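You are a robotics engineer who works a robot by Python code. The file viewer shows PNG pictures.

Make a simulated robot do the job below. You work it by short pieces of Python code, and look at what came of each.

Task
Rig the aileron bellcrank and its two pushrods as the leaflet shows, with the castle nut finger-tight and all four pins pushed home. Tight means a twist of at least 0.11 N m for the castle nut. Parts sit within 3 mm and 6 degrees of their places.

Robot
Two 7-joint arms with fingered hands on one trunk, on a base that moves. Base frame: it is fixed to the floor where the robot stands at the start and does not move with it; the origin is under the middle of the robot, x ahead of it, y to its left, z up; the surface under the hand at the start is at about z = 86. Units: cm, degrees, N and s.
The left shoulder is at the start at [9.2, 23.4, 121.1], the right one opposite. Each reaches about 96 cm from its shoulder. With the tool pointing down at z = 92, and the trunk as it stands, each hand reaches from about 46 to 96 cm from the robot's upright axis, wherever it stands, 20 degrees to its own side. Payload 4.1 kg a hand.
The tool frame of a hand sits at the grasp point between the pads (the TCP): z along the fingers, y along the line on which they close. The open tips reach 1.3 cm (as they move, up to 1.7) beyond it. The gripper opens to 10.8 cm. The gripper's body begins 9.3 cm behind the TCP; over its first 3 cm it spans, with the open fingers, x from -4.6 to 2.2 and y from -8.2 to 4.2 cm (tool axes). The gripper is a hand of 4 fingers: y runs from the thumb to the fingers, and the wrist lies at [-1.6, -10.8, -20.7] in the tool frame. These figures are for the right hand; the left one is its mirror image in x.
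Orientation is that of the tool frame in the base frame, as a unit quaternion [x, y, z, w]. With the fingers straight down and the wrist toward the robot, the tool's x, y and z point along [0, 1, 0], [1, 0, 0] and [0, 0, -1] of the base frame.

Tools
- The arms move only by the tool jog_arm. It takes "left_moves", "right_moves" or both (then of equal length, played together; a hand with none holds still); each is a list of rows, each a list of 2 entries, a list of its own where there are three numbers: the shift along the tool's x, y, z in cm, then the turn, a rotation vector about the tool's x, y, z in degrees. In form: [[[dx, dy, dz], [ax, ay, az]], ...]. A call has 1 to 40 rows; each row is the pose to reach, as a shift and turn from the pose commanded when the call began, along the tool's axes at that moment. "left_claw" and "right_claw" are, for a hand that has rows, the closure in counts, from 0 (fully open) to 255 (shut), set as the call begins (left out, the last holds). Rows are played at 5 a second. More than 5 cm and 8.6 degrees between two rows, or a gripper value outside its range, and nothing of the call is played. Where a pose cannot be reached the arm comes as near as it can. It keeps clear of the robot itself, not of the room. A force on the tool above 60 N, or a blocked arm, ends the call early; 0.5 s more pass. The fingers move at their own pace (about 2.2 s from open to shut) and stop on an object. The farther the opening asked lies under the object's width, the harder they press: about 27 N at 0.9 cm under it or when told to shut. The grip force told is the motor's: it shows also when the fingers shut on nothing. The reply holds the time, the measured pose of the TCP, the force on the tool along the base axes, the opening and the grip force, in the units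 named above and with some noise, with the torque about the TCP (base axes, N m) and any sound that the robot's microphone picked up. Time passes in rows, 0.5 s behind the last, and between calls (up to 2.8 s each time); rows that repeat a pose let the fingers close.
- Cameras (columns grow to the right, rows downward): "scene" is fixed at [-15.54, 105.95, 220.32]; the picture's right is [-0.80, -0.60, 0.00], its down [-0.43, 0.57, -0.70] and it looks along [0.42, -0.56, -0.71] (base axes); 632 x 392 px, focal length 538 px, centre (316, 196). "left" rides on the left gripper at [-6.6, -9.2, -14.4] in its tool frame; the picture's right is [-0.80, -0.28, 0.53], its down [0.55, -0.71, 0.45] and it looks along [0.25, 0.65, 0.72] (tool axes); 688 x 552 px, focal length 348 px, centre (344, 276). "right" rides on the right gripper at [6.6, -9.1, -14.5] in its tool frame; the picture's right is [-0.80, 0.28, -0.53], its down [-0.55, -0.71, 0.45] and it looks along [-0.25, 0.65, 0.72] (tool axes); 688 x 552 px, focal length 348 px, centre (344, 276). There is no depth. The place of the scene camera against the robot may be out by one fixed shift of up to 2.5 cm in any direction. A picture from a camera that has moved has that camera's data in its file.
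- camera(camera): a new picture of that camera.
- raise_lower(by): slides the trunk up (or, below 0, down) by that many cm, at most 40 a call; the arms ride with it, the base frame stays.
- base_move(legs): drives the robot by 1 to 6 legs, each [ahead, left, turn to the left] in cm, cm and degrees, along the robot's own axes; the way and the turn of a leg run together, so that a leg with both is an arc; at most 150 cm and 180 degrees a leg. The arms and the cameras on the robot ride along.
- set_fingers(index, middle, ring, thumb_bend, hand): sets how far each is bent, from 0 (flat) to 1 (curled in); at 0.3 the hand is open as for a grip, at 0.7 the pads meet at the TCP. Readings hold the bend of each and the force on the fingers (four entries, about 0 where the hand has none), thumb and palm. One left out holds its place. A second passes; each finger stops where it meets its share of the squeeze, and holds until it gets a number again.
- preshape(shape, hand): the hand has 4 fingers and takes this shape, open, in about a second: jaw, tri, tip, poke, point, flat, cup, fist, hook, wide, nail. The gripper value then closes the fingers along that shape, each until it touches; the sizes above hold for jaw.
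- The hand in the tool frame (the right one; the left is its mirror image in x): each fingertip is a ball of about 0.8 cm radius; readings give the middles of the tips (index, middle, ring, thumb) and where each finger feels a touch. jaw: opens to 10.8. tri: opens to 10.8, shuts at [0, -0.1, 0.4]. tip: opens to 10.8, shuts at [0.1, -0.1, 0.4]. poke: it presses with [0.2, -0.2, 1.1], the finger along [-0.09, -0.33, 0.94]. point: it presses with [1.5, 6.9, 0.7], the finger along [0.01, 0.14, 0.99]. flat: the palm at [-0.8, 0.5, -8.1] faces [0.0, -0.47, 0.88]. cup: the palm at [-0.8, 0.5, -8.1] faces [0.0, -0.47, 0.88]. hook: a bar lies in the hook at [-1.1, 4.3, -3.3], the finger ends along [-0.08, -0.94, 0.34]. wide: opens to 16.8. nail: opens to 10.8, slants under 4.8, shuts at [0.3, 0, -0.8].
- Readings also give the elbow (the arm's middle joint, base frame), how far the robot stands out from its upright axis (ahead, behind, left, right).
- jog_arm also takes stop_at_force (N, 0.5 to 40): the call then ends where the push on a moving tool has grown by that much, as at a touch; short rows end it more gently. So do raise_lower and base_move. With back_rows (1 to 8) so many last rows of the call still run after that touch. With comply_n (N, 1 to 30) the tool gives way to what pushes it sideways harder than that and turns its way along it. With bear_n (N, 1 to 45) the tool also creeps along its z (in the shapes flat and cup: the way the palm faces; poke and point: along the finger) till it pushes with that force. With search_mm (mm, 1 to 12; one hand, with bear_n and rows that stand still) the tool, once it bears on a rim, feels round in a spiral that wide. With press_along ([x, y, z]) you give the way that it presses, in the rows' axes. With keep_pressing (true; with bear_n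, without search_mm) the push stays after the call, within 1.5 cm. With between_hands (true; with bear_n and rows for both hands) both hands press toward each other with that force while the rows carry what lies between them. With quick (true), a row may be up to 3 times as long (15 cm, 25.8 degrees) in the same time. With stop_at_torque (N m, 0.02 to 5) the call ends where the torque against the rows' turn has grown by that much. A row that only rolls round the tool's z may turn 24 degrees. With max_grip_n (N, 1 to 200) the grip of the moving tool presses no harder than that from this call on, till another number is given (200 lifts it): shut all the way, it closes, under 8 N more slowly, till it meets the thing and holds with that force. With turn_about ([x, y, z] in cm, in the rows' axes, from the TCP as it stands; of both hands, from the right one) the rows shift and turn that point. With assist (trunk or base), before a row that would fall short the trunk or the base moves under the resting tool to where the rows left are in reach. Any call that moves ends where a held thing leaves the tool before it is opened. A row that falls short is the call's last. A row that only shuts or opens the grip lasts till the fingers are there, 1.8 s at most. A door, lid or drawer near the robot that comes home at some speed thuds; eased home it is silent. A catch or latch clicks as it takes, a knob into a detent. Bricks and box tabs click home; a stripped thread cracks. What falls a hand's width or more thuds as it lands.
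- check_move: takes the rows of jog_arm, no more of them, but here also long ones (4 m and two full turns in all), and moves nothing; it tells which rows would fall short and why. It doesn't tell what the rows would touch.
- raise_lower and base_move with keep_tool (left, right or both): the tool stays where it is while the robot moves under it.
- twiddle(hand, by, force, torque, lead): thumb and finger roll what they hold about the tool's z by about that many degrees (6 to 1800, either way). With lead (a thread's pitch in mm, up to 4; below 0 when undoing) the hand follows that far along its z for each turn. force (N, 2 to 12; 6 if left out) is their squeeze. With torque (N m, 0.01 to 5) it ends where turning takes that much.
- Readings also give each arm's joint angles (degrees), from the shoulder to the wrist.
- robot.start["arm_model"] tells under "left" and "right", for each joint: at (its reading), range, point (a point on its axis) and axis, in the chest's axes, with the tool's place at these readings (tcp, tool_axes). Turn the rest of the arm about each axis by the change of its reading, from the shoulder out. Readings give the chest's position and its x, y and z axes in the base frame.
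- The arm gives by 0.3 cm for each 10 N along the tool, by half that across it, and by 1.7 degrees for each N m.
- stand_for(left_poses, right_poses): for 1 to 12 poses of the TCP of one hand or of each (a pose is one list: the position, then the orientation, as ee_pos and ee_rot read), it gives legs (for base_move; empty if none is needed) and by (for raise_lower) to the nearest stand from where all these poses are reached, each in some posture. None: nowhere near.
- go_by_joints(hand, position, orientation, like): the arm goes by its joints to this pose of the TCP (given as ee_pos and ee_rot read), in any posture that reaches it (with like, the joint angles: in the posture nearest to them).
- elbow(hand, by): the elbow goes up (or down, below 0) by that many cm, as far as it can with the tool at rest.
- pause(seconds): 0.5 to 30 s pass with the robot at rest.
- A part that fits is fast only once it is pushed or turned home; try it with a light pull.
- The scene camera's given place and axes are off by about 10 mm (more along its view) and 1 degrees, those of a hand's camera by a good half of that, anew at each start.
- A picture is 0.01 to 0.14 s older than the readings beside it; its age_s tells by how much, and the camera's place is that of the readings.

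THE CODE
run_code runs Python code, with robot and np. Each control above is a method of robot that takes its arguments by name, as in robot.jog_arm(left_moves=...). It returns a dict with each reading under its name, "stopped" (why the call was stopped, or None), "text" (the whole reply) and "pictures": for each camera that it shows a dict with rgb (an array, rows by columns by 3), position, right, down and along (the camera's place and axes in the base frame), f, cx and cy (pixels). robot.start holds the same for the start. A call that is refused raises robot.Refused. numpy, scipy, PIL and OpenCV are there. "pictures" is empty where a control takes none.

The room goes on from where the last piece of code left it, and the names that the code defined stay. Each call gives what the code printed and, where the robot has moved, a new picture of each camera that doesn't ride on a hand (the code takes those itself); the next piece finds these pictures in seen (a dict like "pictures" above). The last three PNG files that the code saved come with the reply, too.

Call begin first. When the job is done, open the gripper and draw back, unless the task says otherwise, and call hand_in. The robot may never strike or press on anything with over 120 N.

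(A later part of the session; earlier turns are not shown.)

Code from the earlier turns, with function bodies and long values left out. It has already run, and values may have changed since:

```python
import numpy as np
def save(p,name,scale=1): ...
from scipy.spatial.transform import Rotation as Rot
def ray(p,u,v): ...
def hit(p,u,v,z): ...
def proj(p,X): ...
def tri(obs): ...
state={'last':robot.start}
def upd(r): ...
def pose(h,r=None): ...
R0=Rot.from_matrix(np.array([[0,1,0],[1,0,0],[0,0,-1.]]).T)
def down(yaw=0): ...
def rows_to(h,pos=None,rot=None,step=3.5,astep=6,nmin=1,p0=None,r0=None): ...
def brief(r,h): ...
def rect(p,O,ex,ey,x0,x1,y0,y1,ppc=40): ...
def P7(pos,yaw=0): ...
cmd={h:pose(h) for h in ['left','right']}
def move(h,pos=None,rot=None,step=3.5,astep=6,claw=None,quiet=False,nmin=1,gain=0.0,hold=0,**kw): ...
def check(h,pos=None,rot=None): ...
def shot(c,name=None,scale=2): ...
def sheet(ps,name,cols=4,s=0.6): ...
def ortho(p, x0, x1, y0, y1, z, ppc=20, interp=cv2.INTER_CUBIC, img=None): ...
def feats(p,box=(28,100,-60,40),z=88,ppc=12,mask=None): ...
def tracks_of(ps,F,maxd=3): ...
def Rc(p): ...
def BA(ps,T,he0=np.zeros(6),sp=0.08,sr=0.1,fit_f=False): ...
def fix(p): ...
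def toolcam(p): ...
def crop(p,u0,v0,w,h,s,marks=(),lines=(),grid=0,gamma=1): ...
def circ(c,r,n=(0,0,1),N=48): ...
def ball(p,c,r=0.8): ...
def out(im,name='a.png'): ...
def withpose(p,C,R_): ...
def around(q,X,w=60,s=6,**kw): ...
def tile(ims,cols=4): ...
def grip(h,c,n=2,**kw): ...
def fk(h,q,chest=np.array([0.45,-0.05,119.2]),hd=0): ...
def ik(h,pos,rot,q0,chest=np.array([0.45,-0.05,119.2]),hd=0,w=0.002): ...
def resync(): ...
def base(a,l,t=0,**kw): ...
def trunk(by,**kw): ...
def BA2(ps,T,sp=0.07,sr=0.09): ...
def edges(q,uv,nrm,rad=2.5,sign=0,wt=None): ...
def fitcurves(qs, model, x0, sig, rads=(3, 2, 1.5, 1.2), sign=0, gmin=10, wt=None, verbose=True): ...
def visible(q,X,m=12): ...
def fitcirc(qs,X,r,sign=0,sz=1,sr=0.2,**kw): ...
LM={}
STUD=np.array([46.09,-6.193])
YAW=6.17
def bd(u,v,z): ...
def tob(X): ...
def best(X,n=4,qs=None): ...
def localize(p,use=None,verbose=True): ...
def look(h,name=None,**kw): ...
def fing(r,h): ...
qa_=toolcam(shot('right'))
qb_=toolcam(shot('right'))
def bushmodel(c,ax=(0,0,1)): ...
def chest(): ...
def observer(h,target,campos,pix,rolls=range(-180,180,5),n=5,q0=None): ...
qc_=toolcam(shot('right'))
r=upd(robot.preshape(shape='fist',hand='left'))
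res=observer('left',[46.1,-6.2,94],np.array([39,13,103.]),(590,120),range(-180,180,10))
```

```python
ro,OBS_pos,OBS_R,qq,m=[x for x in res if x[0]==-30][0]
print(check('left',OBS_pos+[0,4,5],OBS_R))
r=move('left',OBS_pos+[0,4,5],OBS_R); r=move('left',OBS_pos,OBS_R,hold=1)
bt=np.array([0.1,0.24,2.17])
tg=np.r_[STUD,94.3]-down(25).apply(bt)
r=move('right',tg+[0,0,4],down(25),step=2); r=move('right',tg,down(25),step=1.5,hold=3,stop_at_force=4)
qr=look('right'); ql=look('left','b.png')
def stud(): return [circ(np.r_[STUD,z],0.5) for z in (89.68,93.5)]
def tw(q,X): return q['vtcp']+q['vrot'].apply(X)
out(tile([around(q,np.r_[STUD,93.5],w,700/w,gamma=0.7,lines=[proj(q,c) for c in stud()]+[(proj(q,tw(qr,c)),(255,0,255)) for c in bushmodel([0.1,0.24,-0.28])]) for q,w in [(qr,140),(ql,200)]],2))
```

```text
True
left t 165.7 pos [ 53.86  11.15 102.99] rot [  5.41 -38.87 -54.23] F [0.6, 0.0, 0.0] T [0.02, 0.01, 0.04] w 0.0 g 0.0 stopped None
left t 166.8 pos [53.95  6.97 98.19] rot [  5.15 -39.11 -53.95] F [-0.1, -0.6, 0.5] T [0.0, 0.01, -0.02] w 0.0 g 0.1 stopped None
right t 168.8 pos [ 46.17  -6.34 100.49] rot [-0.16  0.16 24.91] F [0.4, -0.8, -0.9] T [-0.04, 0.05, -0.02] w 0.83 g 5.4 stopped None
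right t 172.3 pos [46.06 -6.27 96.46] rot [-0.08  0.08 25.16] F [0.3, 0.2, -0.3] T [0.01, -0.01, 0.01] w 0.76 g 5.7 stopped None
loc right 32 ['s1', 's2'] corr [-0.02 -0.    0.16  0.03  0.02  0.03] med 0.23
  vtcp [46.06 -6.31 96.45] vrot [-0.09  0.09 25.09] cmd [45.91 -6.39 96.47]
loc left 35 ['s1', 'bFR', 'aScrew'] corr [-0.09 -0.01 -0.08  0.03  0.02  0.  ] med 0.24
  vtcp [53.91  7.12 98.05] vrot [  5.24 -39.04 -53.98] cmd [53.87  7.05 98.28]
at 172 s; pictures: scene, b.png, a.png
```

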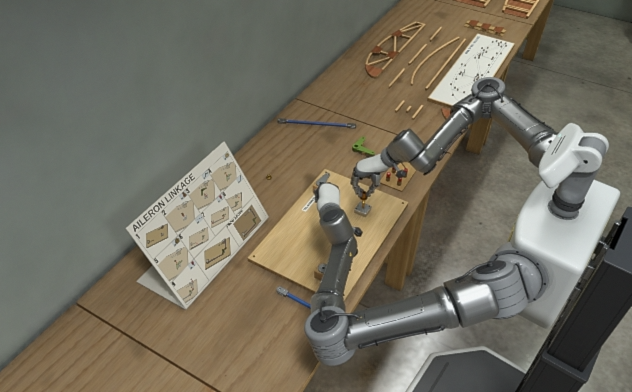

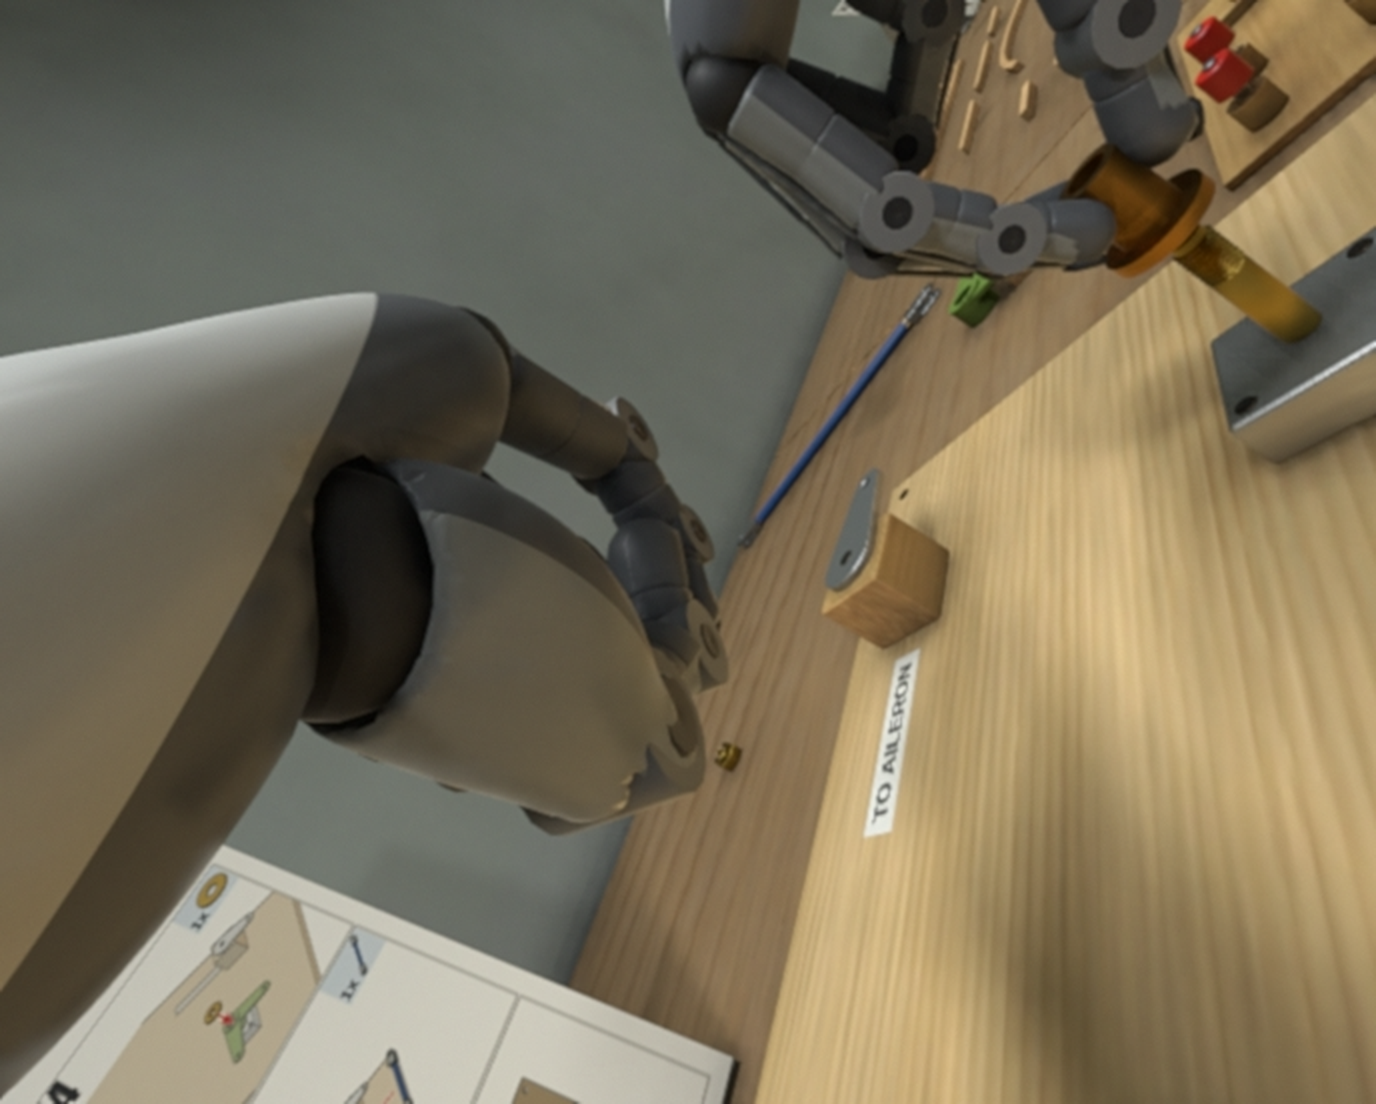

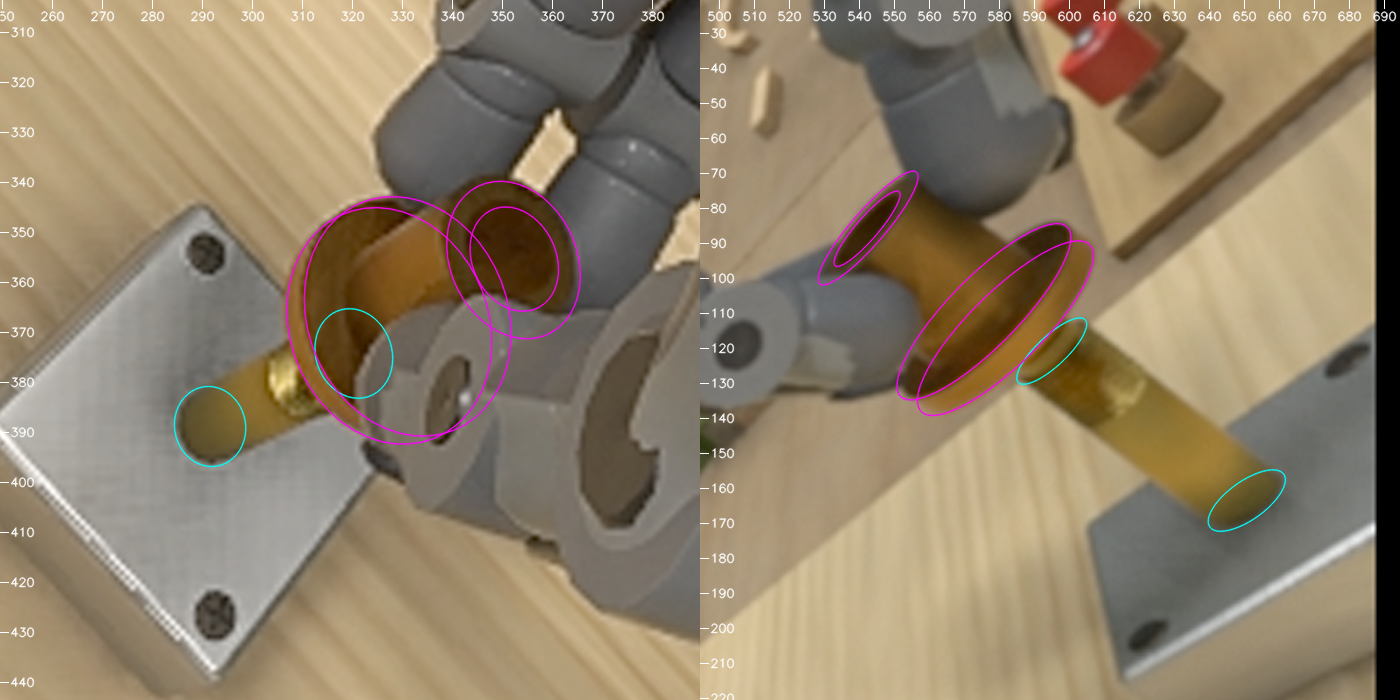

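```python
err=tw(qr,bt)[:2]-STUD; print(err)
r=move('right',cmd['right'][0]-np.r_[err,0.4],hold=3)
qr=look('right'); err=tw(qr,bt)[:2]-STUD; print(err,tw(qr,bt))
r=move('right',cmd['right'][0]-np.r_[err*0.8,0],hold=1)
r=move('right',cmd['right'][0]-[0,0,1.4],step=0.15,hold=2,stop_at_force=2.5); fing(r,'right')
qr=look('right'); ql=look('left')
out(tile([around(q,np.r_[STUD,93.5],w,700/w,gamma=0.7,lines=[proj(q,c) for c in stud()]+[(proj(q,tw(qr,c)),(255,0,255)) for c in bushmodel([0.1,0.24,-0.28])]) for q,w in [(qr,140),(ql,200)]],2))
```

```text
[0.14 0.08]
right t 173.6 pos [45.96 -6.41 96.04] rot [-0.08  0.08 25.16] F [0.3, 0.6, 0.0] T [-0.01, 0.01, 0.02] w 0.65 g 5.2 stopped None
loc right 34 ['s1', 's2'] corr [ 0.   -0.05  0.02  0.03  0.02  0.01] med 0.29
  vtcp [45.95 -6.38 96.05] vrot [-0.11  0.11 25.06] cmd [45.77 -6.46 96.07]
[ 0.03 -0.  ] [46.12 -6.2  93.88]
right t 174.5 pos [45.96 -6.4  96.05] rot [-0.08  0.08 25.16] F [-1.0, 0.5, -0.5] T [0.03, 0.0, -0.02] w 0.65 g 4.8 stopped None
right t 177.4 pos [45.99 -6.45 94.69] rot [-0.08  0.08 25.16] F [0.0, -0.7, 0.0] T [0.03, 0.02, 0.02] w 0.69 g 5.0 stopped None
  w 0.69 g 5.0 ff [2.5, 3.2, 0.1, 0.0, 4.1, 0.1] tips [[0.99, 1.31, 0.39], [-0.92, 1.1, 0.45], [-2.68, -0.52, -6.93], [0.14, -1.09, 0.3]]
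loc right 39 ['s1', 's2'] corr [ 0.09 -0.02  0.1   0.05 -0.03  0.01] med 0.24
  vtcp [45.97 -6.45 94.62] vrot [ 0.01  0.06 25.09] cmd [45.75 -6.46 94.67]
loc left 36 ['s1', 'bFR', 'aScrew'] corr [-0.09  0.01 -0.07  0.01  0.02 -0.03] med 0.27
  vtcp [53.91  7.12 98.06] vrot [  5.22 -39.04 -54.01] cmd [53.87  7.05 98.28]
at 177 s; pictures: scene, a.png
```

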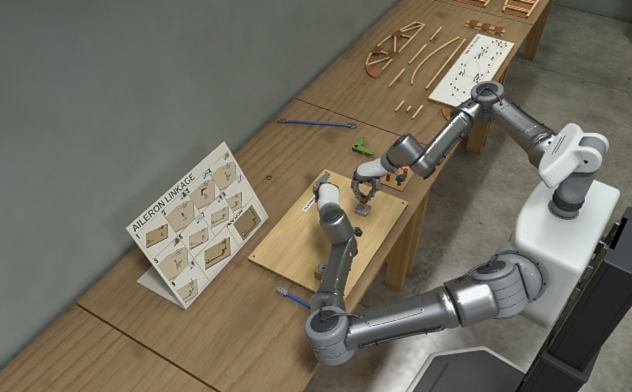

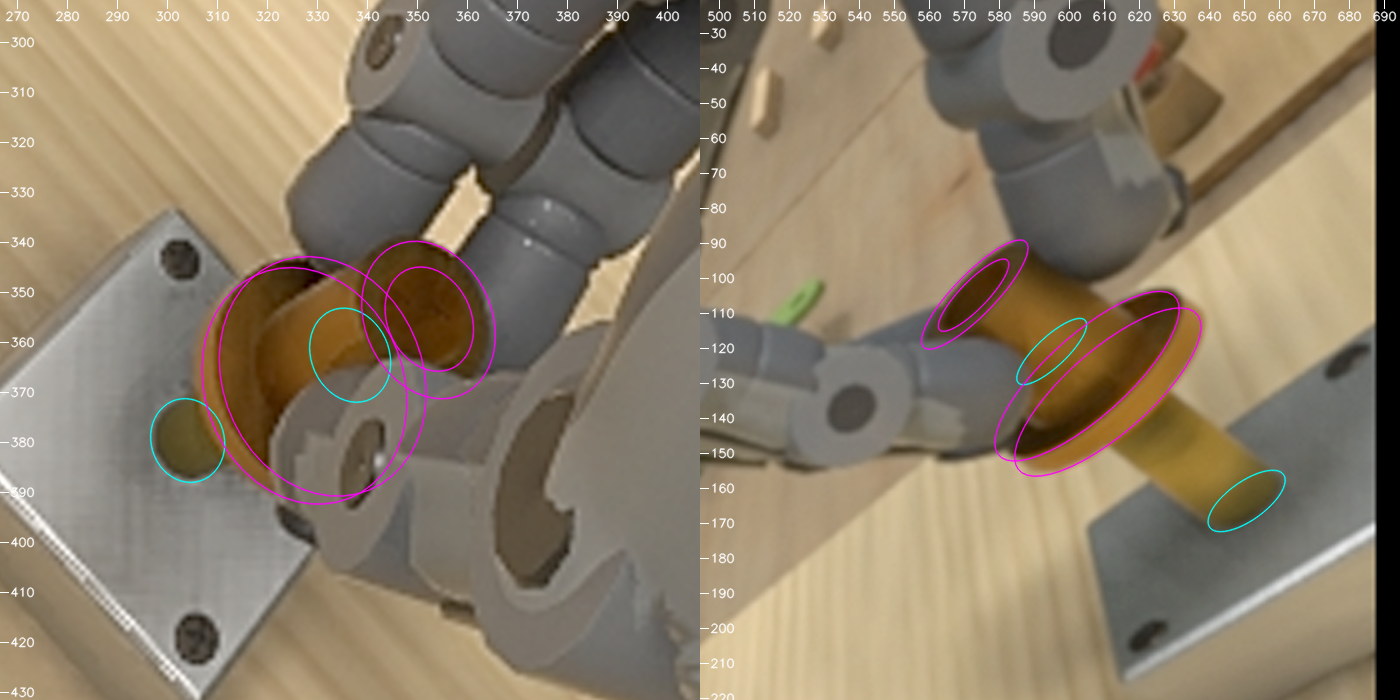

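```python
def extra(r): print([l for l in r['text'].split('\n') if not l.startswith(('left_','right_','time','trunk','robot x','stands','chest','right joints','left joints'))])
c=cmd['right'][0].copy()
r=move('right',[c[0]-0.03,c[1]+0.04,91.55],step=0.15,hold=2,stop_at_force=4); fing(r,'right'); extra(r)
qr=look('right'); ql=look('left')
out(tile([around(q,np.r_[STUD,92],w,700/w,gamma=0.7,lines=[proj(q,c) for c in stud()]+[(proj(q,c),(255,0,255)) for c in bushmodel(np.r_[STUD,92.13],(0,0,-1))]) for q,w in [(qr,140),(ql,160)]],2))
```

```text
[cmd reset to measured] ["right joints allow a turn about the tool's z of: [110.0, -220.0]", "stopped in row 22 (right hand): the force on the tool changed by as much as was asked; the commanded pose now lies on the row's line, as far along as the tool got"]
right t 182.4 pos [45.98 -6.28 91.64] rot [-0.08  0.08 25.16] F [0.9, -0.4, -0.1] T [-0.05, -0.02, 0.01] w 0.89 g 7.3 stopped stopped in row 22 (right hand): the force on the tool changed by as much as was asked; the commanded pose now lies on the row's line, as far along as the tool got
  w 0.89 g 7.3 ff [3.4, 5.9, 0.0, 0.1, 5.8, 0.0] tips [[0.91, 1.24, 0.27], [-0.82, 0.91, 0.34], [-2.71, -0.43, -7.21], [0.14, -1.09, 0.3]]
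["stopped in row 22 (right hand): the force on the tool changed by as much as was asked; the commanded pose now lies on the row's line, as far along as the tool got"]
loc right 49 ['s1', 's2'] corr [-0.01 -0.02  0.03  0.01  0.02  0.05] med 0.34
  vtcp [45.95 -6.42 91.75] vrot [-0.03  0.06 25.09] cmd [45.98 -6.28 91.64]
loc left 33 ['s1', 'bFR', 'aScrew'] corr [0.01 0.01 0.02 0.   0.06 0.05] med 0.25
  vtcp [53.92  7.07 98.09] vrot [  5.19 -39.07 -53.98] cmd [53.87  7.05 98.28]
at 182 s; pictures: scene, a.png
```

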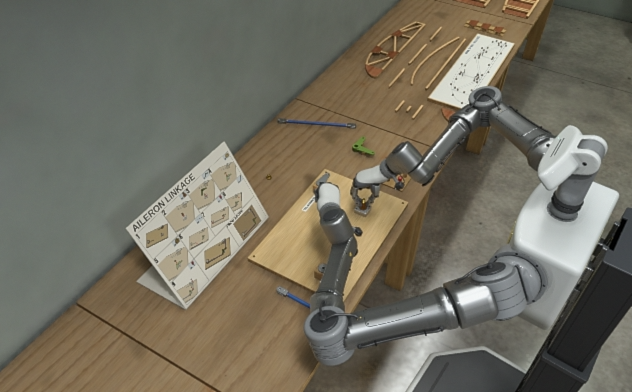

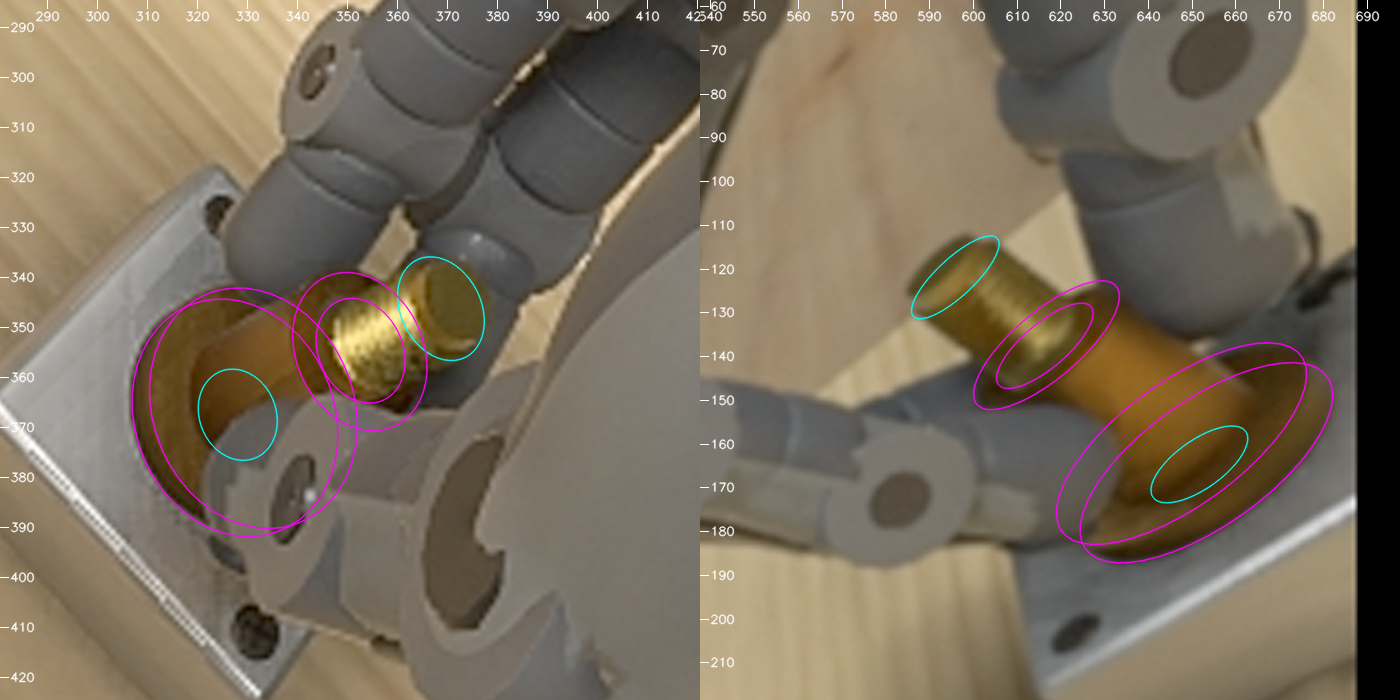

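```python
def move(h,pos=None,rot=None,step=3.5,astep=6,claw=None,quiet=False,nmin=1,hold=0,**kw):
    p0,r0=cmd[h]; m0=pose(h)[0]
    pos=p0 if pos is None else np.array(pos,float); rot=r0 if rot is None else rot
    rows=rows_to(h,pos,rot,step,astep,nmin,p0,r0)
    rows+= [rows[-1]]*hold
    assert len(rows)<=40,len(rows)
    a={h+'_moves':rows}
    if claw is not None:a[h+'_claw']=claw
    r=upd(robot.jog_arm(**a,**kw))
    pm,rm=pose(h,r); ang=np.linalg.norm((rm*rot.inv()).as_rotvec(degrees=True))
    if r['stopped'] and "row's line" in r['stopped'] and np.linalg.norm(pos-p0)>1e-3:
        d=pos-p0; s=np.clip((pm-m0)@d/(d@d),0,1.0)
        cmd[h]=(p0+s*d,r0*Rot.from_rotvec(s*(r0.inv()*rot).as_rotvec()))
    elif r['stopped'] or 'bear_n' in kw or 'comply_n' in kw or np.linalg.norm(pm-pos)>0.7:
        cmd[h]=(pos+pm-m0-(pos-p0) if np.linalg.norm(m0-p0)<0.5 else pm,rot if ang<0.7 else rm)
        print('  [cmd reset]',cmd[h][0])
    else:
        cmd[h]=(pos,rot)
    if not quiet:
        brief(r,h); ex=[l for l in r['text'].split('\n') if not l.startswith(('left_','right_','time','trunk','robot x','stands','chest','right joints','left joints','stopped'))]
        if ex: print('   ',ex)
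    return r
r=move('right',hold=6,bear_n=6); fing(r,'right')
r=grip('right',160,5); fing(r,'right')
r=move('right',cmd['right'][0]+[0,0,7],step=1.2,hold=2)
qr=look('right'); ql=look('left')
out(tile([around(q,np.r_[STUD,92],w,700/w,gamma=0.7,lines=[proj(q,c) for c in stud()]+[(proj(q,c),(255,0,255)) for c in bushmodel(np.r_[STUD,92.13],(0,0,-1))]) for q,w in [(qr,100),(ql,160)]],2))
```

```text
[cmd reset] [45.88 -6.33 91.71]
right t 184.3 pos [45.88 -6.33 91.71] rot [-0.08 -0.08 25.16] F [1.2, -2.3, 5.6] T [-0.01, -0.05, 0.02] w 0.83 g 6.9 stopped None
  w 0.83 g 6.9 ff [3.5, 6.9, 0.0, 0.0, 6.8, 0.0] tips [[0.91, 1.24, 0.27], [-0.82, 0.91, 0.34], [-2.71, -0.43, -7.21], [0.14, -1.09, 0.3]]
  w 3.91 g 0.2 ff [0.1, 0.0, 0.0, 0.1, 0.0, 0.1] tips [[0.94, 2.79, 0.47], [-0.9, 2.76, 0.39], [-2.76, -0.78, -6.01], [-0.15, -2.84, 0.33]]
right t 189.5 pos [45.96 -6.33 98.28] rot [-0.16  0.   25.  ] F [0.8, 0.7, 0.0] T [-0.01, 0.01, 0.0] w 3.91 g 0.0 stopped None
loc right 43 ['s1', 's2'] corr [ 0.05  0.05 -0.01 -0.02  0.03 -0.02] med 0.3
  vtcp [45.95 -6.38 98.34] vrot [ 0.01  0.05 25.11] cmd [45.88 -6.33 98.71]
loc left 42 ['s1', 'bFR', 'aScrew'] corr [ 0.01  0.01  0.03 -0.    0.07  0.05] med 0.33
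  vtcp [53.92  7.08 98.1 ] vrot [  5.18 -39.06 -53.97] cmd [53.87  7.05 98.28]
at 190 s; pictures: scene, a.png
```

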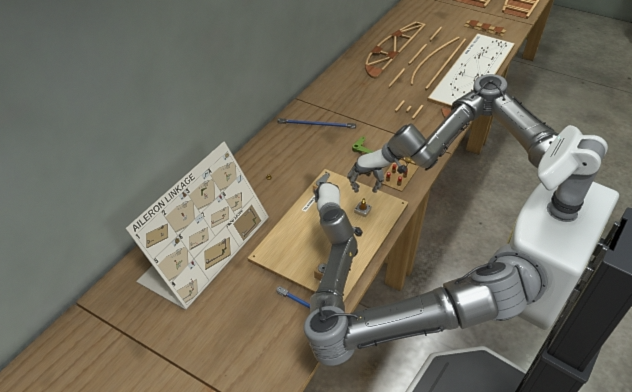

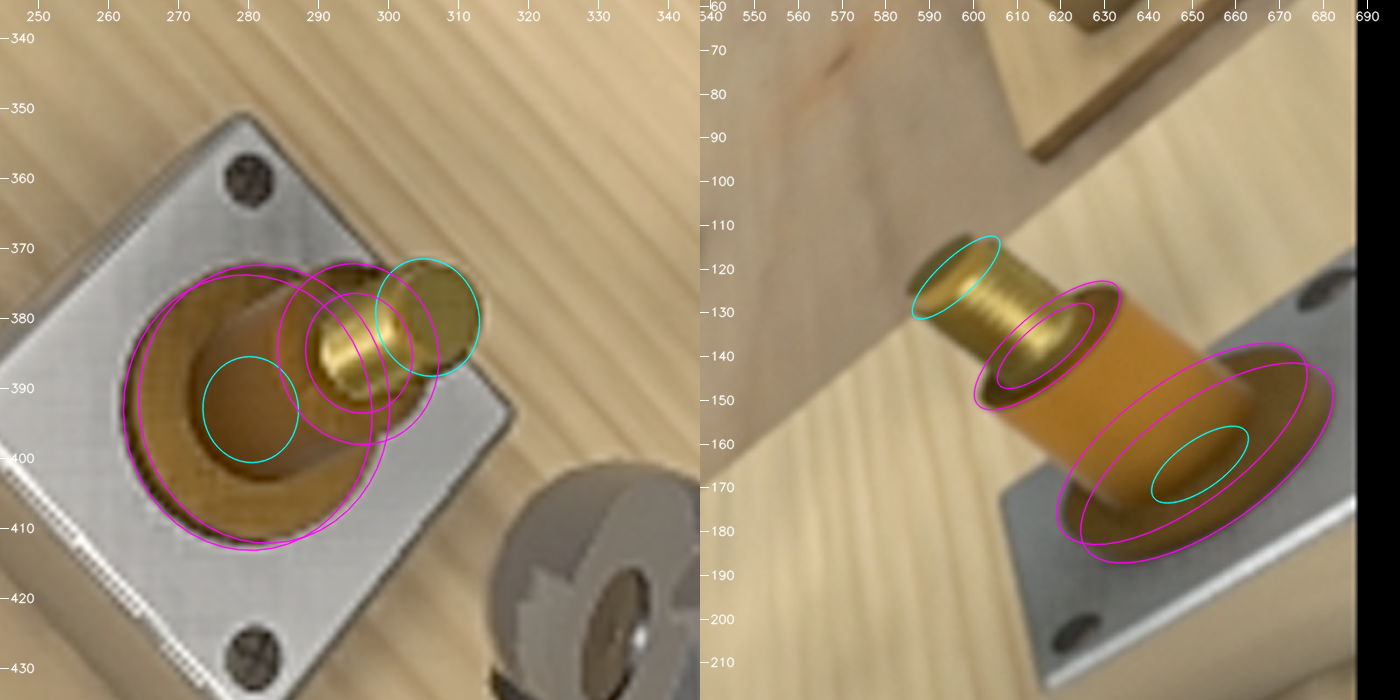

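```python
cmd['right']=(qr['vtcp'].copy(),down(25))
r=move('left',OBS_pos+[-4,14,10],OBS_R)
r=move('right',[52,-14,102],down(35),claw=130)
hub=LM['cHub'][:3].copy()
for y in [51.1]:
    print(check('right',[hub[0]-0.3,hub[1]-0.36,88.1],down(y)), ik('right',np.array([hub[0]-0.3,hub[1]-0.36,88.1]),down(y),np.array(r['right_joint angles']),*chest()))
```

```text
left t 191.6 pos [ 49.9   21.07 108.11] rot [  5.15 -39.11 -53.95] F [-0.9, -0.4, -0.4] T [-0.01, 0.02, -0.02] w 0.0 g 0.0 stopped None
right t 192.6 pos [ 51.84 -13.98 102.09] rot [ 0.    0.16 35.33] F [0.7, -0.1, 0.2] T [0.0, 0.01, 0.01] w 4.95 g 0.1 stopped None
True (array([ 71.82,  48.19, -72.79,  49.54, 116.51, -52.67, -47.07]), np.float64(5.963026175935165e-05), np.float64(47.49052460508513))
at 193 s; pictures: scene
```

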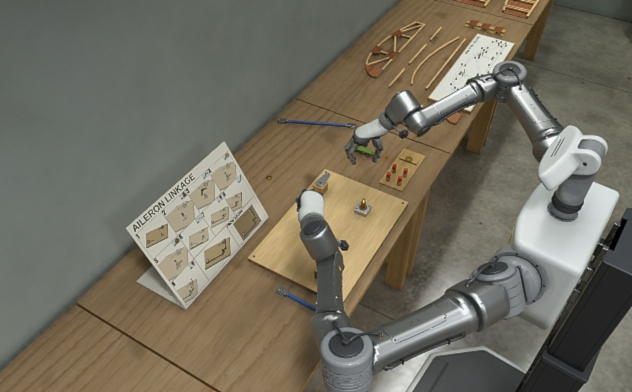

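```python
CY=51.1
def crank(c,yaw,R_=None):
    # c: hub top centre; returns curves
    R_=Rot.from_euler('z',yaw,degrees=True) if R_ is None else R_*Rot.from_euler('z',yaw,degrees=True)
    cs=[circ([0,0,0],0.82,N=32),circ([-7,0,-0.2],0.32,N=24),circ([0,-6,-0.2],0.32,N=24)]
    return [np.array(c)+R_.apply(k) for k in cs]
g=hub+down(CY).apply([0,-0.46,0])
r=move('right',[g[0],g[1],98],down(CY)); r=move('right',[g[0],g[1],92],down(CY),step=2,hold=3)
q=look('right','b.png')
x=fitcurves([q],lambda x,q:crank(x[:3],x[3]),list(hub)+[6.1],[.5,.5,.05,2]); print(x[:3]-hub)
out(around(q,hub+[-2,-2,0],220,5,gamma=0.8,lines=[proj(q,c) for c in crank(x[:3],x[3])+[circ(x[:3],1.4)]],grid=20))
```

```text
right t 195.4 pos [ 66.4  -33.42  98.21] rot [-0.08 -0.25 51.1 ] F [-0.8, -0.2, -0.3] T [-0.01, -0.02, -0.01] w 4.95 g 0.2 stopped None
right t 197.7 pos [ 66.39 -33.5   92.18] rot [-0.17  0.   51.1 ] F [-0.4, 0.3, 0.1] T [-0.03, 0.0, 0.02] w 4.95 g 0.0 stopped None
loc right 37 ['bFR'] corr [-0.1  -0.07  0.06 -0.01 -0.04  0.02] med 0.29
  vtcp [ 66.47 -33.53  92.14] vrot [-0.06  0.01 51.15] cmd [ 66.32 -33.51  92.  ]
fit [66.605, -33.136, 88.086, 6.177] med 0.21 n 80
[-0.01  0.01  0.01]
at 198 s; pictures: scene, b.png, a.png
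```

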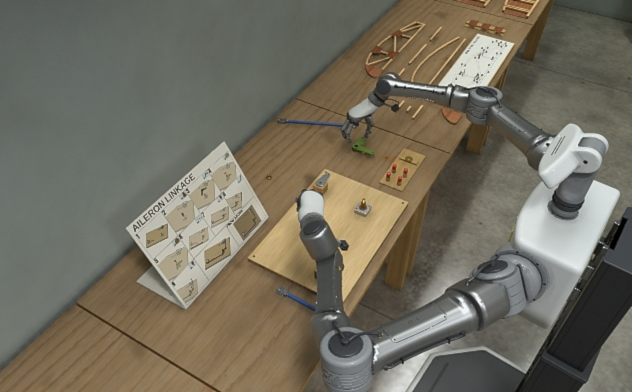

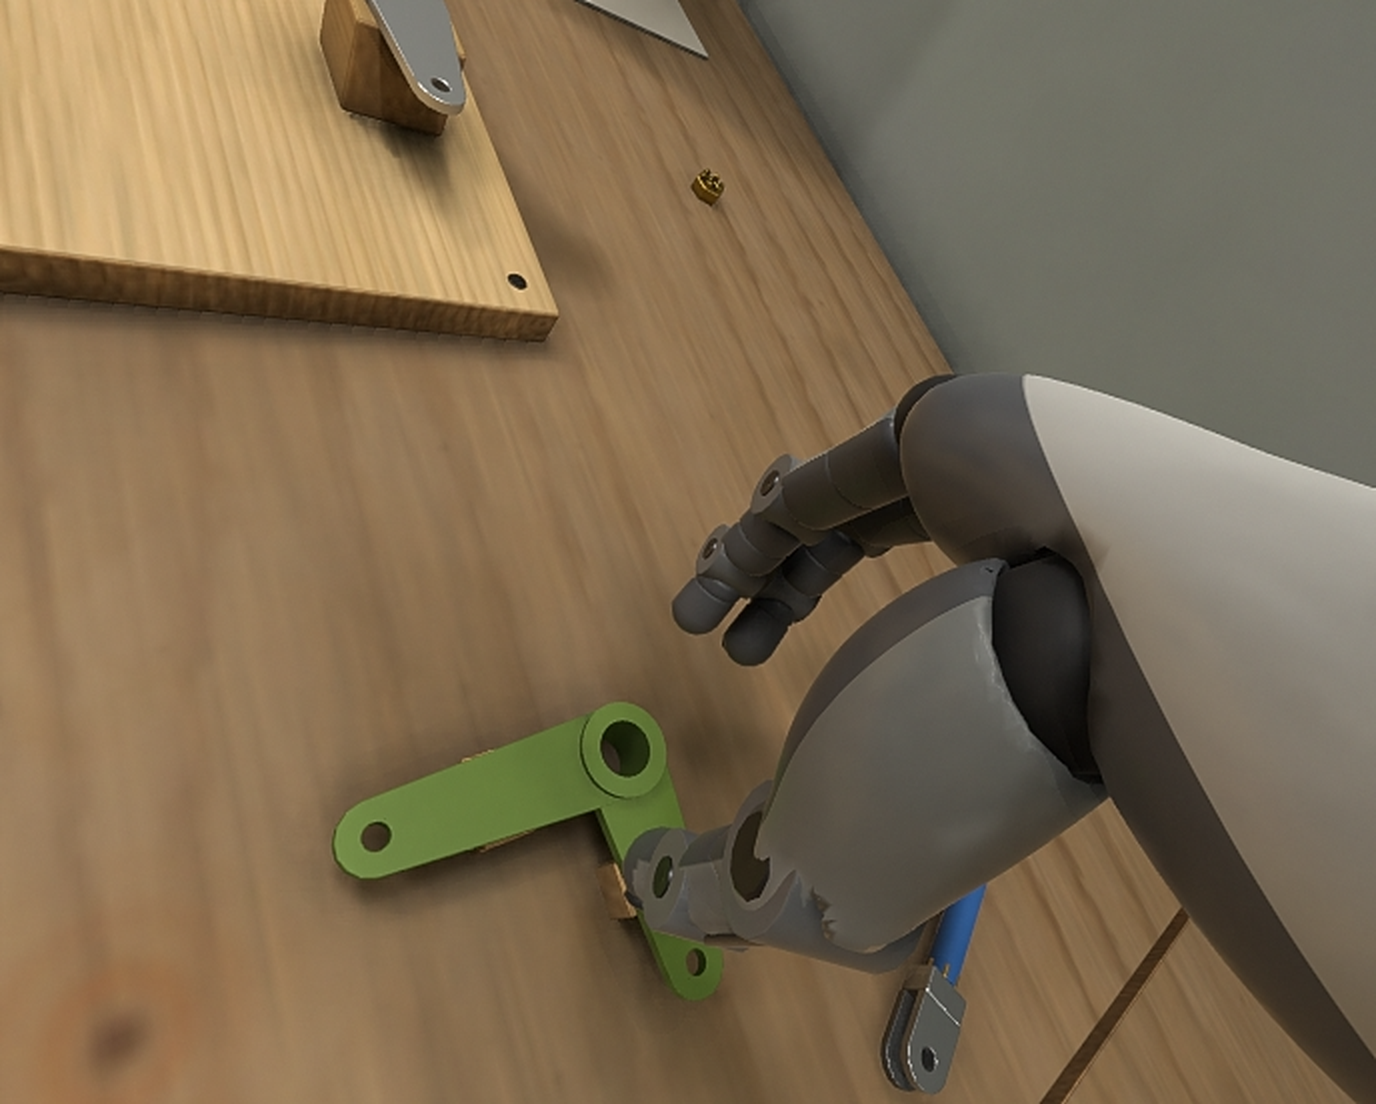

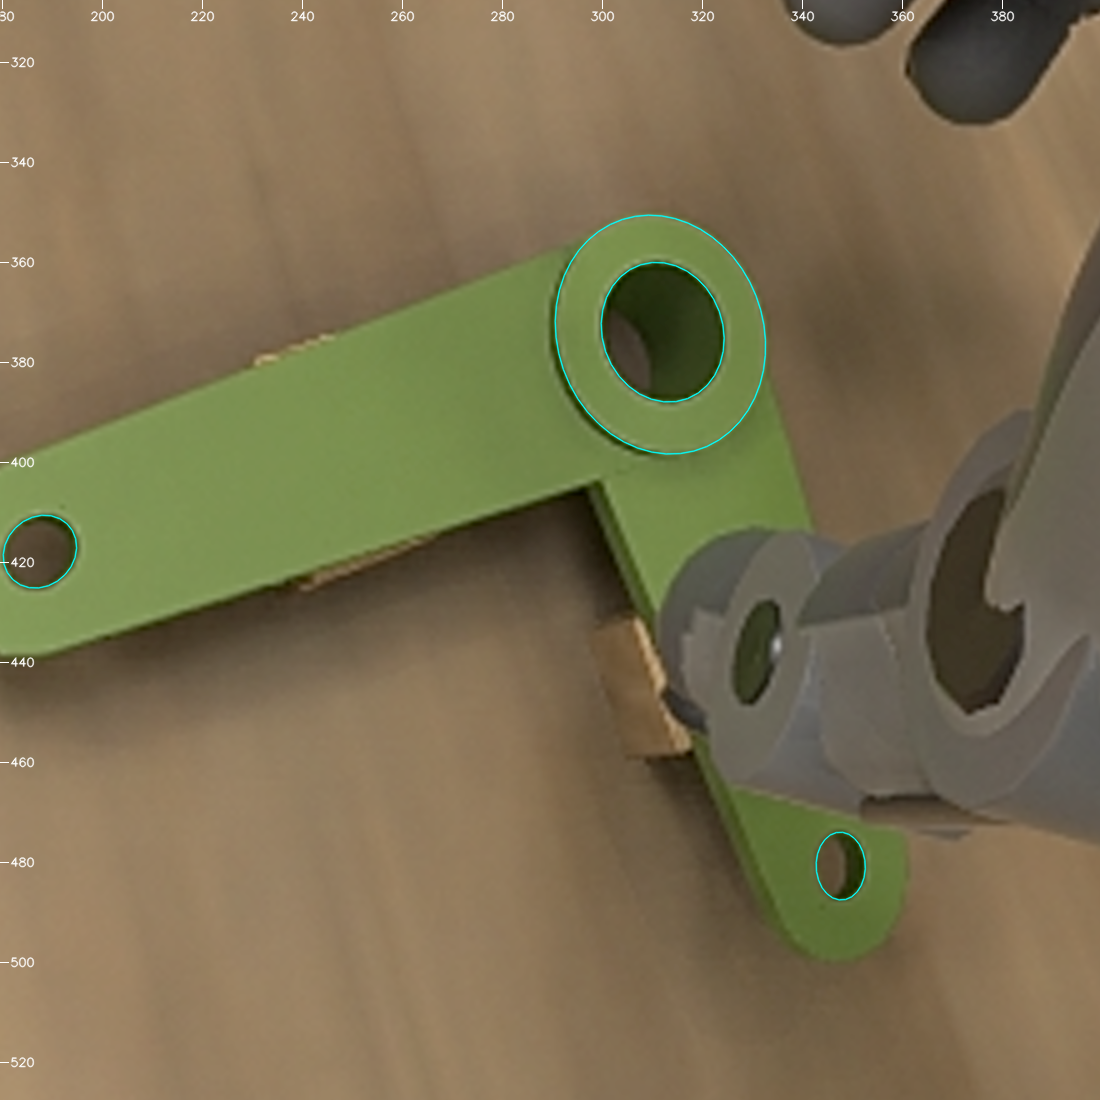

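```python
CY=48.9
off=q['vtcp']-cmd['right'][0]
g=hub-down(CY).apply([-0.08,0.46,0]); g[2]=87.98
r=move('right',g-off+[0,0,2],down(CY),step=1,hold=1)
r=move('right',g-off,down(CY),step=0.5,hold=2,stop_at_force=3)
q=look('right'); print(g)
x=fitcurves([q],lambda x,q:crank(x[:3],x[3])[:2],list(hub)+[6.1],[.5,.5,.02,2]); print(x[:3]-hub)
out(around(q,hub+[-2,-2,0],260,4,gamma=0.8,lines=[proj(q,c) for c in crank(x[:3],x[3])+[circ(x[:3],1.4)]],grid=20))
```

```text
right t 198.9 pos [ 66.07 -33.52  90.08] rot [ 0.08 -0.25 49.04] F [0.2, 0.5, -1.1] T [-0.03, -0.01, -0.04] w 4.95 g 0.1 stopped None
right t 200.4 pos [ 66.02 -33.42  87.87] rot [ 0.17  0.   49.04] F [-0.7, 0.1, 0.3] T [0.03, -0.02, -0.03] w 4.95 g 0.1 stopped None
loc right 26 ['bFR'] corr [-0.05  0.01  0.15  0.07 -0.09  0.09] med 0.42
  vtcp [ 66.11 -33.4   87.95] vrot [ 0.14 -0.23 49.12] cmd [ 66.1  -33.43  87.84]
[ 66.25 -33.44  87.98]
fit [66.603, -33.143, 88.109, 6.23] med 0.24 n 56
[-0.01  0.01  0.03]
at 200 s; pictures: scene, a.png
```

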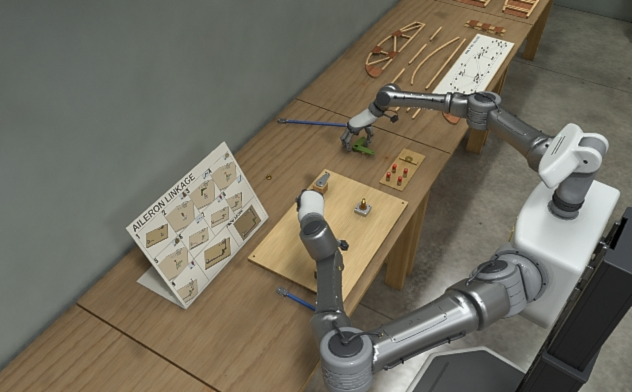

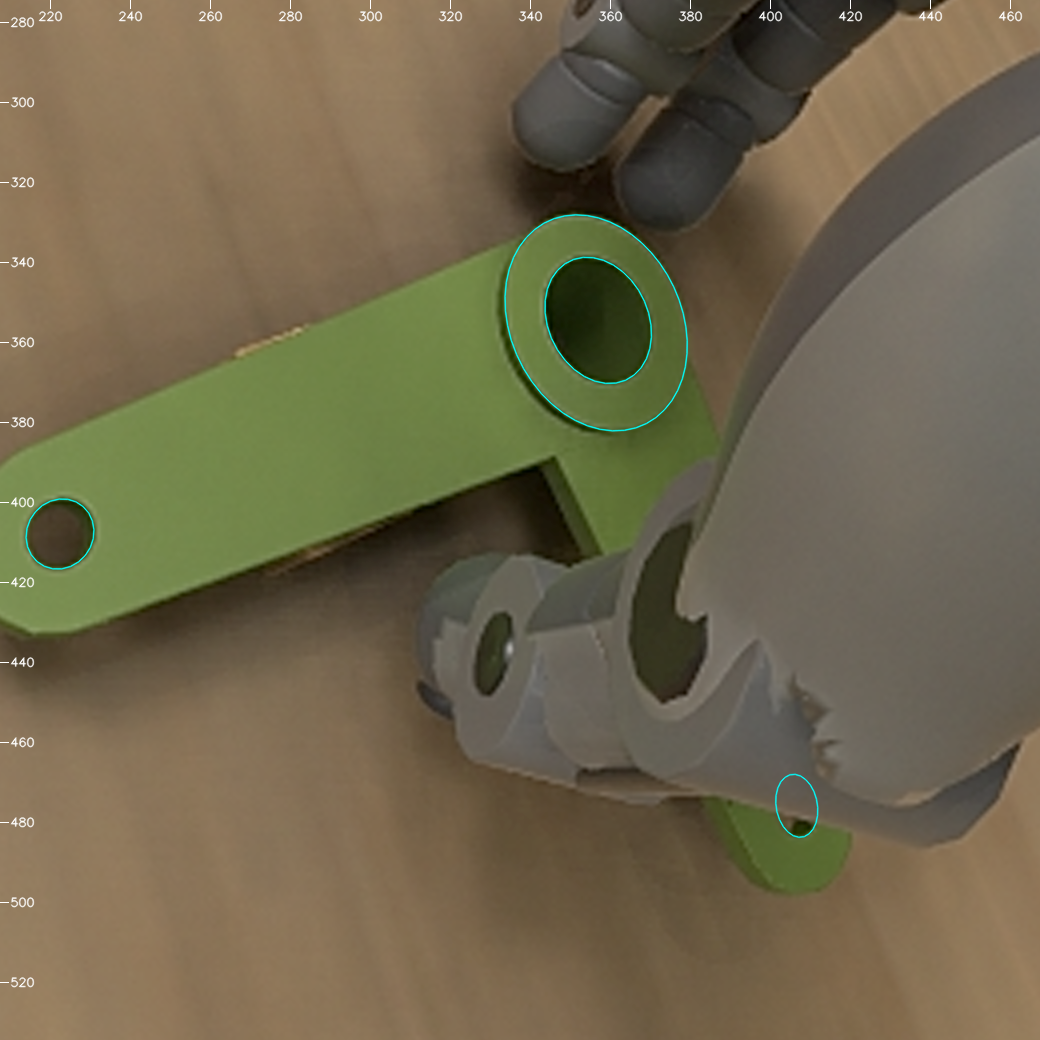

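```python
r=move('right',cmd['right'][0]+g-q['vtcp'],hold=1)
r=grip('right',255,8,max_grip_n=10); brief(r,'right'); fing(r,'right')
qa_=look('right')
r=move('right',cmd['right'][0]+[0,0,3.5],step=0.7,hold=2); fing(r,'right')
qb_=look('right')
def crank6(x): return crank(x[:3],x[5],Rot.from_rotvec([x[3],x[4],0],degrees=True))
ims=[]
for q,dz in [(qa_,0),(qb_,3.5)]:
    x=fitcurves([q],lambda x,q:crank6(x)[:2],list(hub+[0,0,dz])+[0,0,6.1],[.5,.5,.1,2,2,2],rads=(5,3,2,1.5)); print(x[:3]-hub, q['vrot'].inv().apply(x[:3]-q['vtcp']))
    ims.append(around(q,x[:3]+[-2,-2,0],240,3,gamma=0.8,lines=[proj(q,c) for c in crank6(x)+[circ(x[:3],1.4)]],grid=20))
out(tile(ims,2))
```

```text
right t 200.9 pos [ 66.41 -33.52  87.99] rot [ 0.08 -0.08 49.14] F [-0.3, -0.1, -0.1] T [0.0, -0.07, 0.01] w 4.95 g 0.1 stopped None
right t 204.0 pos [ 66.41 -33.51  87.97] rot [ 0.08 -0.08 49.14] F [0.2, 0.1, 1.3] T [-0.01, 0.0, 0.01] w 2.58 g 7.2 stopped None
  w 2.58 g 7.2 ff [4.2, 3.4, 0.0, 0.1, 7.6, 0.0] tips [[1.05, 2.03, 0.41], [-0.95, 2.1, 0.38], [-2.83, -0.52, -7.08], [-0.07, -2.32, 0.39]]
loc right 28 ['bFR'] corr [-0.11 -0.07 -0.02  0.03 -0.03  0.01] med 0.33
  vtcp [ 66.29 -33.37  87.91] vrot [ 0.11 -0.19 49.13] cmd [ 66.23 -33.47  87.86]
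right t 206.1 pos [ 66.36 -33.42  91.68] rot [ 0.   -0.17 49.14] F [0.6, -0.3, -0.5] T [0.02, 0.02, 0.01] w 2.72 g 9.9 stopped None
  w 2.72 g 9.9 ff [5.4, 4.9, 0.0, 0.0, 10.2, 0.0] tips [[0.96, 1.94, 0.41], [-0.95, 2.1, 0.38], [-2.83, -0.52, -7.08], [-0.06, -2.14, 0.28]]
loc right 37 ['bFR'] corr [-0.04 -0.05  0.01  0.04 -0.02  0.02] med 0.46
  vtcp [ 66.32 -33.49  91.52] vrot [ 0.2  -0.16 49.17] cmd [ 66.23 -33.47  91.36]
fit [66.583, -33.157, 88.153, 0.404, -0.556, 4.894] med 0.1 n 37
[-0.03 -0.01  0.08] [-0.08  0.36 -0.24]
fit [66.794, -33.216, 91.609, -0.17, -0.248, 7.665] med 0.3 n 42
[ 0.18 -0.07  3.53] [-0.18  0.52 -0.09]
at 206 s; pictures: scene, a.png
```

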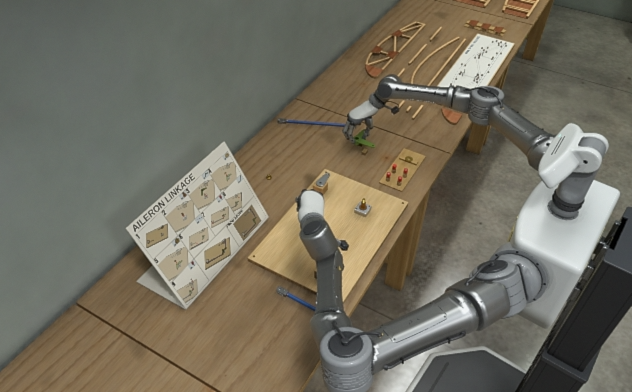

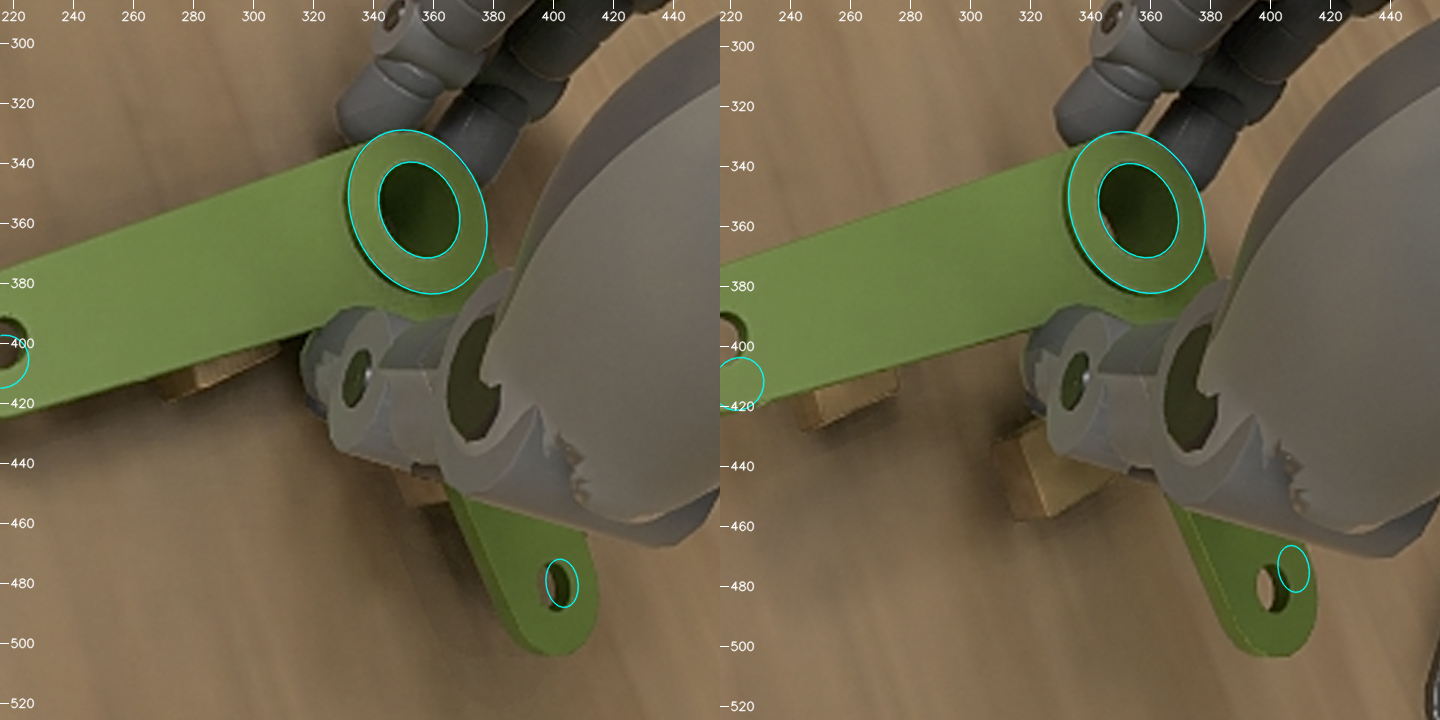

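```python
x=fitcurves([qb_],lambda x,q:crank6(x),list(hub+[0.1,0,3.6])+[0,0,3],[.5,.5,.3,3,3,3],rads=(5,3,2,1.5))
def intool(q,x):
    Rw=Rot.from_rotvec([x[3],x[4],0],degrees=True)*Rot.from_euler('z',x[5],degrees=True)
    return q['vrot'].inv().apply(x[:3]-q['vtcp']), q['vrot'].inv()*Rw
ct,cR=intool(qb_,x); print(ct)
def place(P,Rw,ct,cR):
    Rt=Rw*cR.inv(); return np.array(P)-Rt.apply(ct),Rt
Rz=lambda a:Rot.from_euler('z',a,degrees=True)
tp,tR=place(np.r_[STUD,96.0],Rz(YAW),ct,cR); print(tp,(tR*R0.inv()).as_rotvec(degrees=True))
r=move('right',cmd['right'][0]+[0,0,9],step=2)
r=move('right',tp+[0,0,4],tR,step=2.2); fing(r,'right')
r=move('left',OBS_pos+[-2,3,1],OBS_R,hold=1)
r=move('right',tp+[0,0,0.5],tR,step=1.5,hold=3,stop_at_force=3)
qr=look('right'); ql=look('left','b.png')
def held(q,ct,cR):
    Rw=q['vrot']*cR; yaw=np.degrees(np.arctan2(*Rw.apply([1,0,0])[[1,0]])); rv=(Rw*Rz(-yaw)).as_rotvec(degrees=True)
    return np.r_[tw(q,ct),rv[:2],yaw]
x0=held(qr,ct,cR); print(x0)
x=fitcurves([qr,ql],lambda x,q:crank6(x),x0,[.3,.3,.3,3,3,3])
out(tile([around(q,x[:3]+[-2,-1,-1],w,750/w,gamma=0.7,grid=20,lines=[proj(q,c) for c in stud()]+[(proj(q,c),(255,0,255)) for c in crank6(x)+[circ(x[:3],1.4),circ(x[:3]-[0,0,2],1.4)]]) for q,w in [(qr,280),(ql,280)]],2))
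```

```text
fit [66.673, -33.234, 91.763, 0.077, 0.395, 2.97] med 0.2 n 80
[-0.1   0.42 -0.24]
[45.75 -6.46 95.75] [-0.03 -0.5  52.37]
right t 207.6 pos [ 66.15 -33.47 100.52] rot [ 0.17 -0.17 49.04] F [-0.3, -0.2, -0.3] T [0.06, -0.04, -0.02] w 2.66 g 9.8 stopped None
right t 212.1 pos [45.62 -6.45 99.95] rot [-0.17 -0.34 52.19] F [0.2, -1.5, -0.6] T [-0.02, -0.03, 0.01] w 2.66 g 10.4 stopped None
  w 2.66 g 10.4 ff [5.1, 5.3, 0.0, 0.0, 10.5, 0.0] tips [[0.95, 1.97, 0.38], [-0.95, 2.1, 0.38], [-2.83, -0.52, -7.08], [-0.06, -2.14, 0.28]]
left t 214.5 pos [51.86 10.05 99.36] rot [  5.15 -39.11 -53.95] F [-0.5, 0.0, 0.3] T [-0.01, -0.02, 0.0] w 0.0 g 0.0 stopped None
right t 217.0 pos [45.86 -6.64 96.26] rot [-0.08 -0.42 52.3 ] F [-0.5, -0.1, -0.3] T [0.04, 0.03, 0.04] w 2.66 g 10.1 stopped None
loc right 58 ['s2', 'bFR', 'kScrew'] corr [ 0.03 -0.06 -0.01  0.03  0.01  0.  ] med 0.3
  vtcp [45.85 -6.47 96.34] vrot [-0.04 -0.44 52.2 ] cmd [45.75 -6.46 96.25]
loc left 32 ['s1', 's2', 'bFR', 'aScrew'] corr [ 0.    0.04  0.08  0.   -0.06 -0.02] med 0.35
  vtcp [51.94  9.96 99.23] vrot [  5.25 -39.08 -53.99] cmd [51.87 10.05 99.28]
[46.19 -6.2  96.59 -0.03  0.05  5.99]
fit [46.255, -6.208, 96.501, -0.019, -0.715, 5.32] med 0.21 n 128
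at 217 s; pictures: scene, b.png, a.png
```

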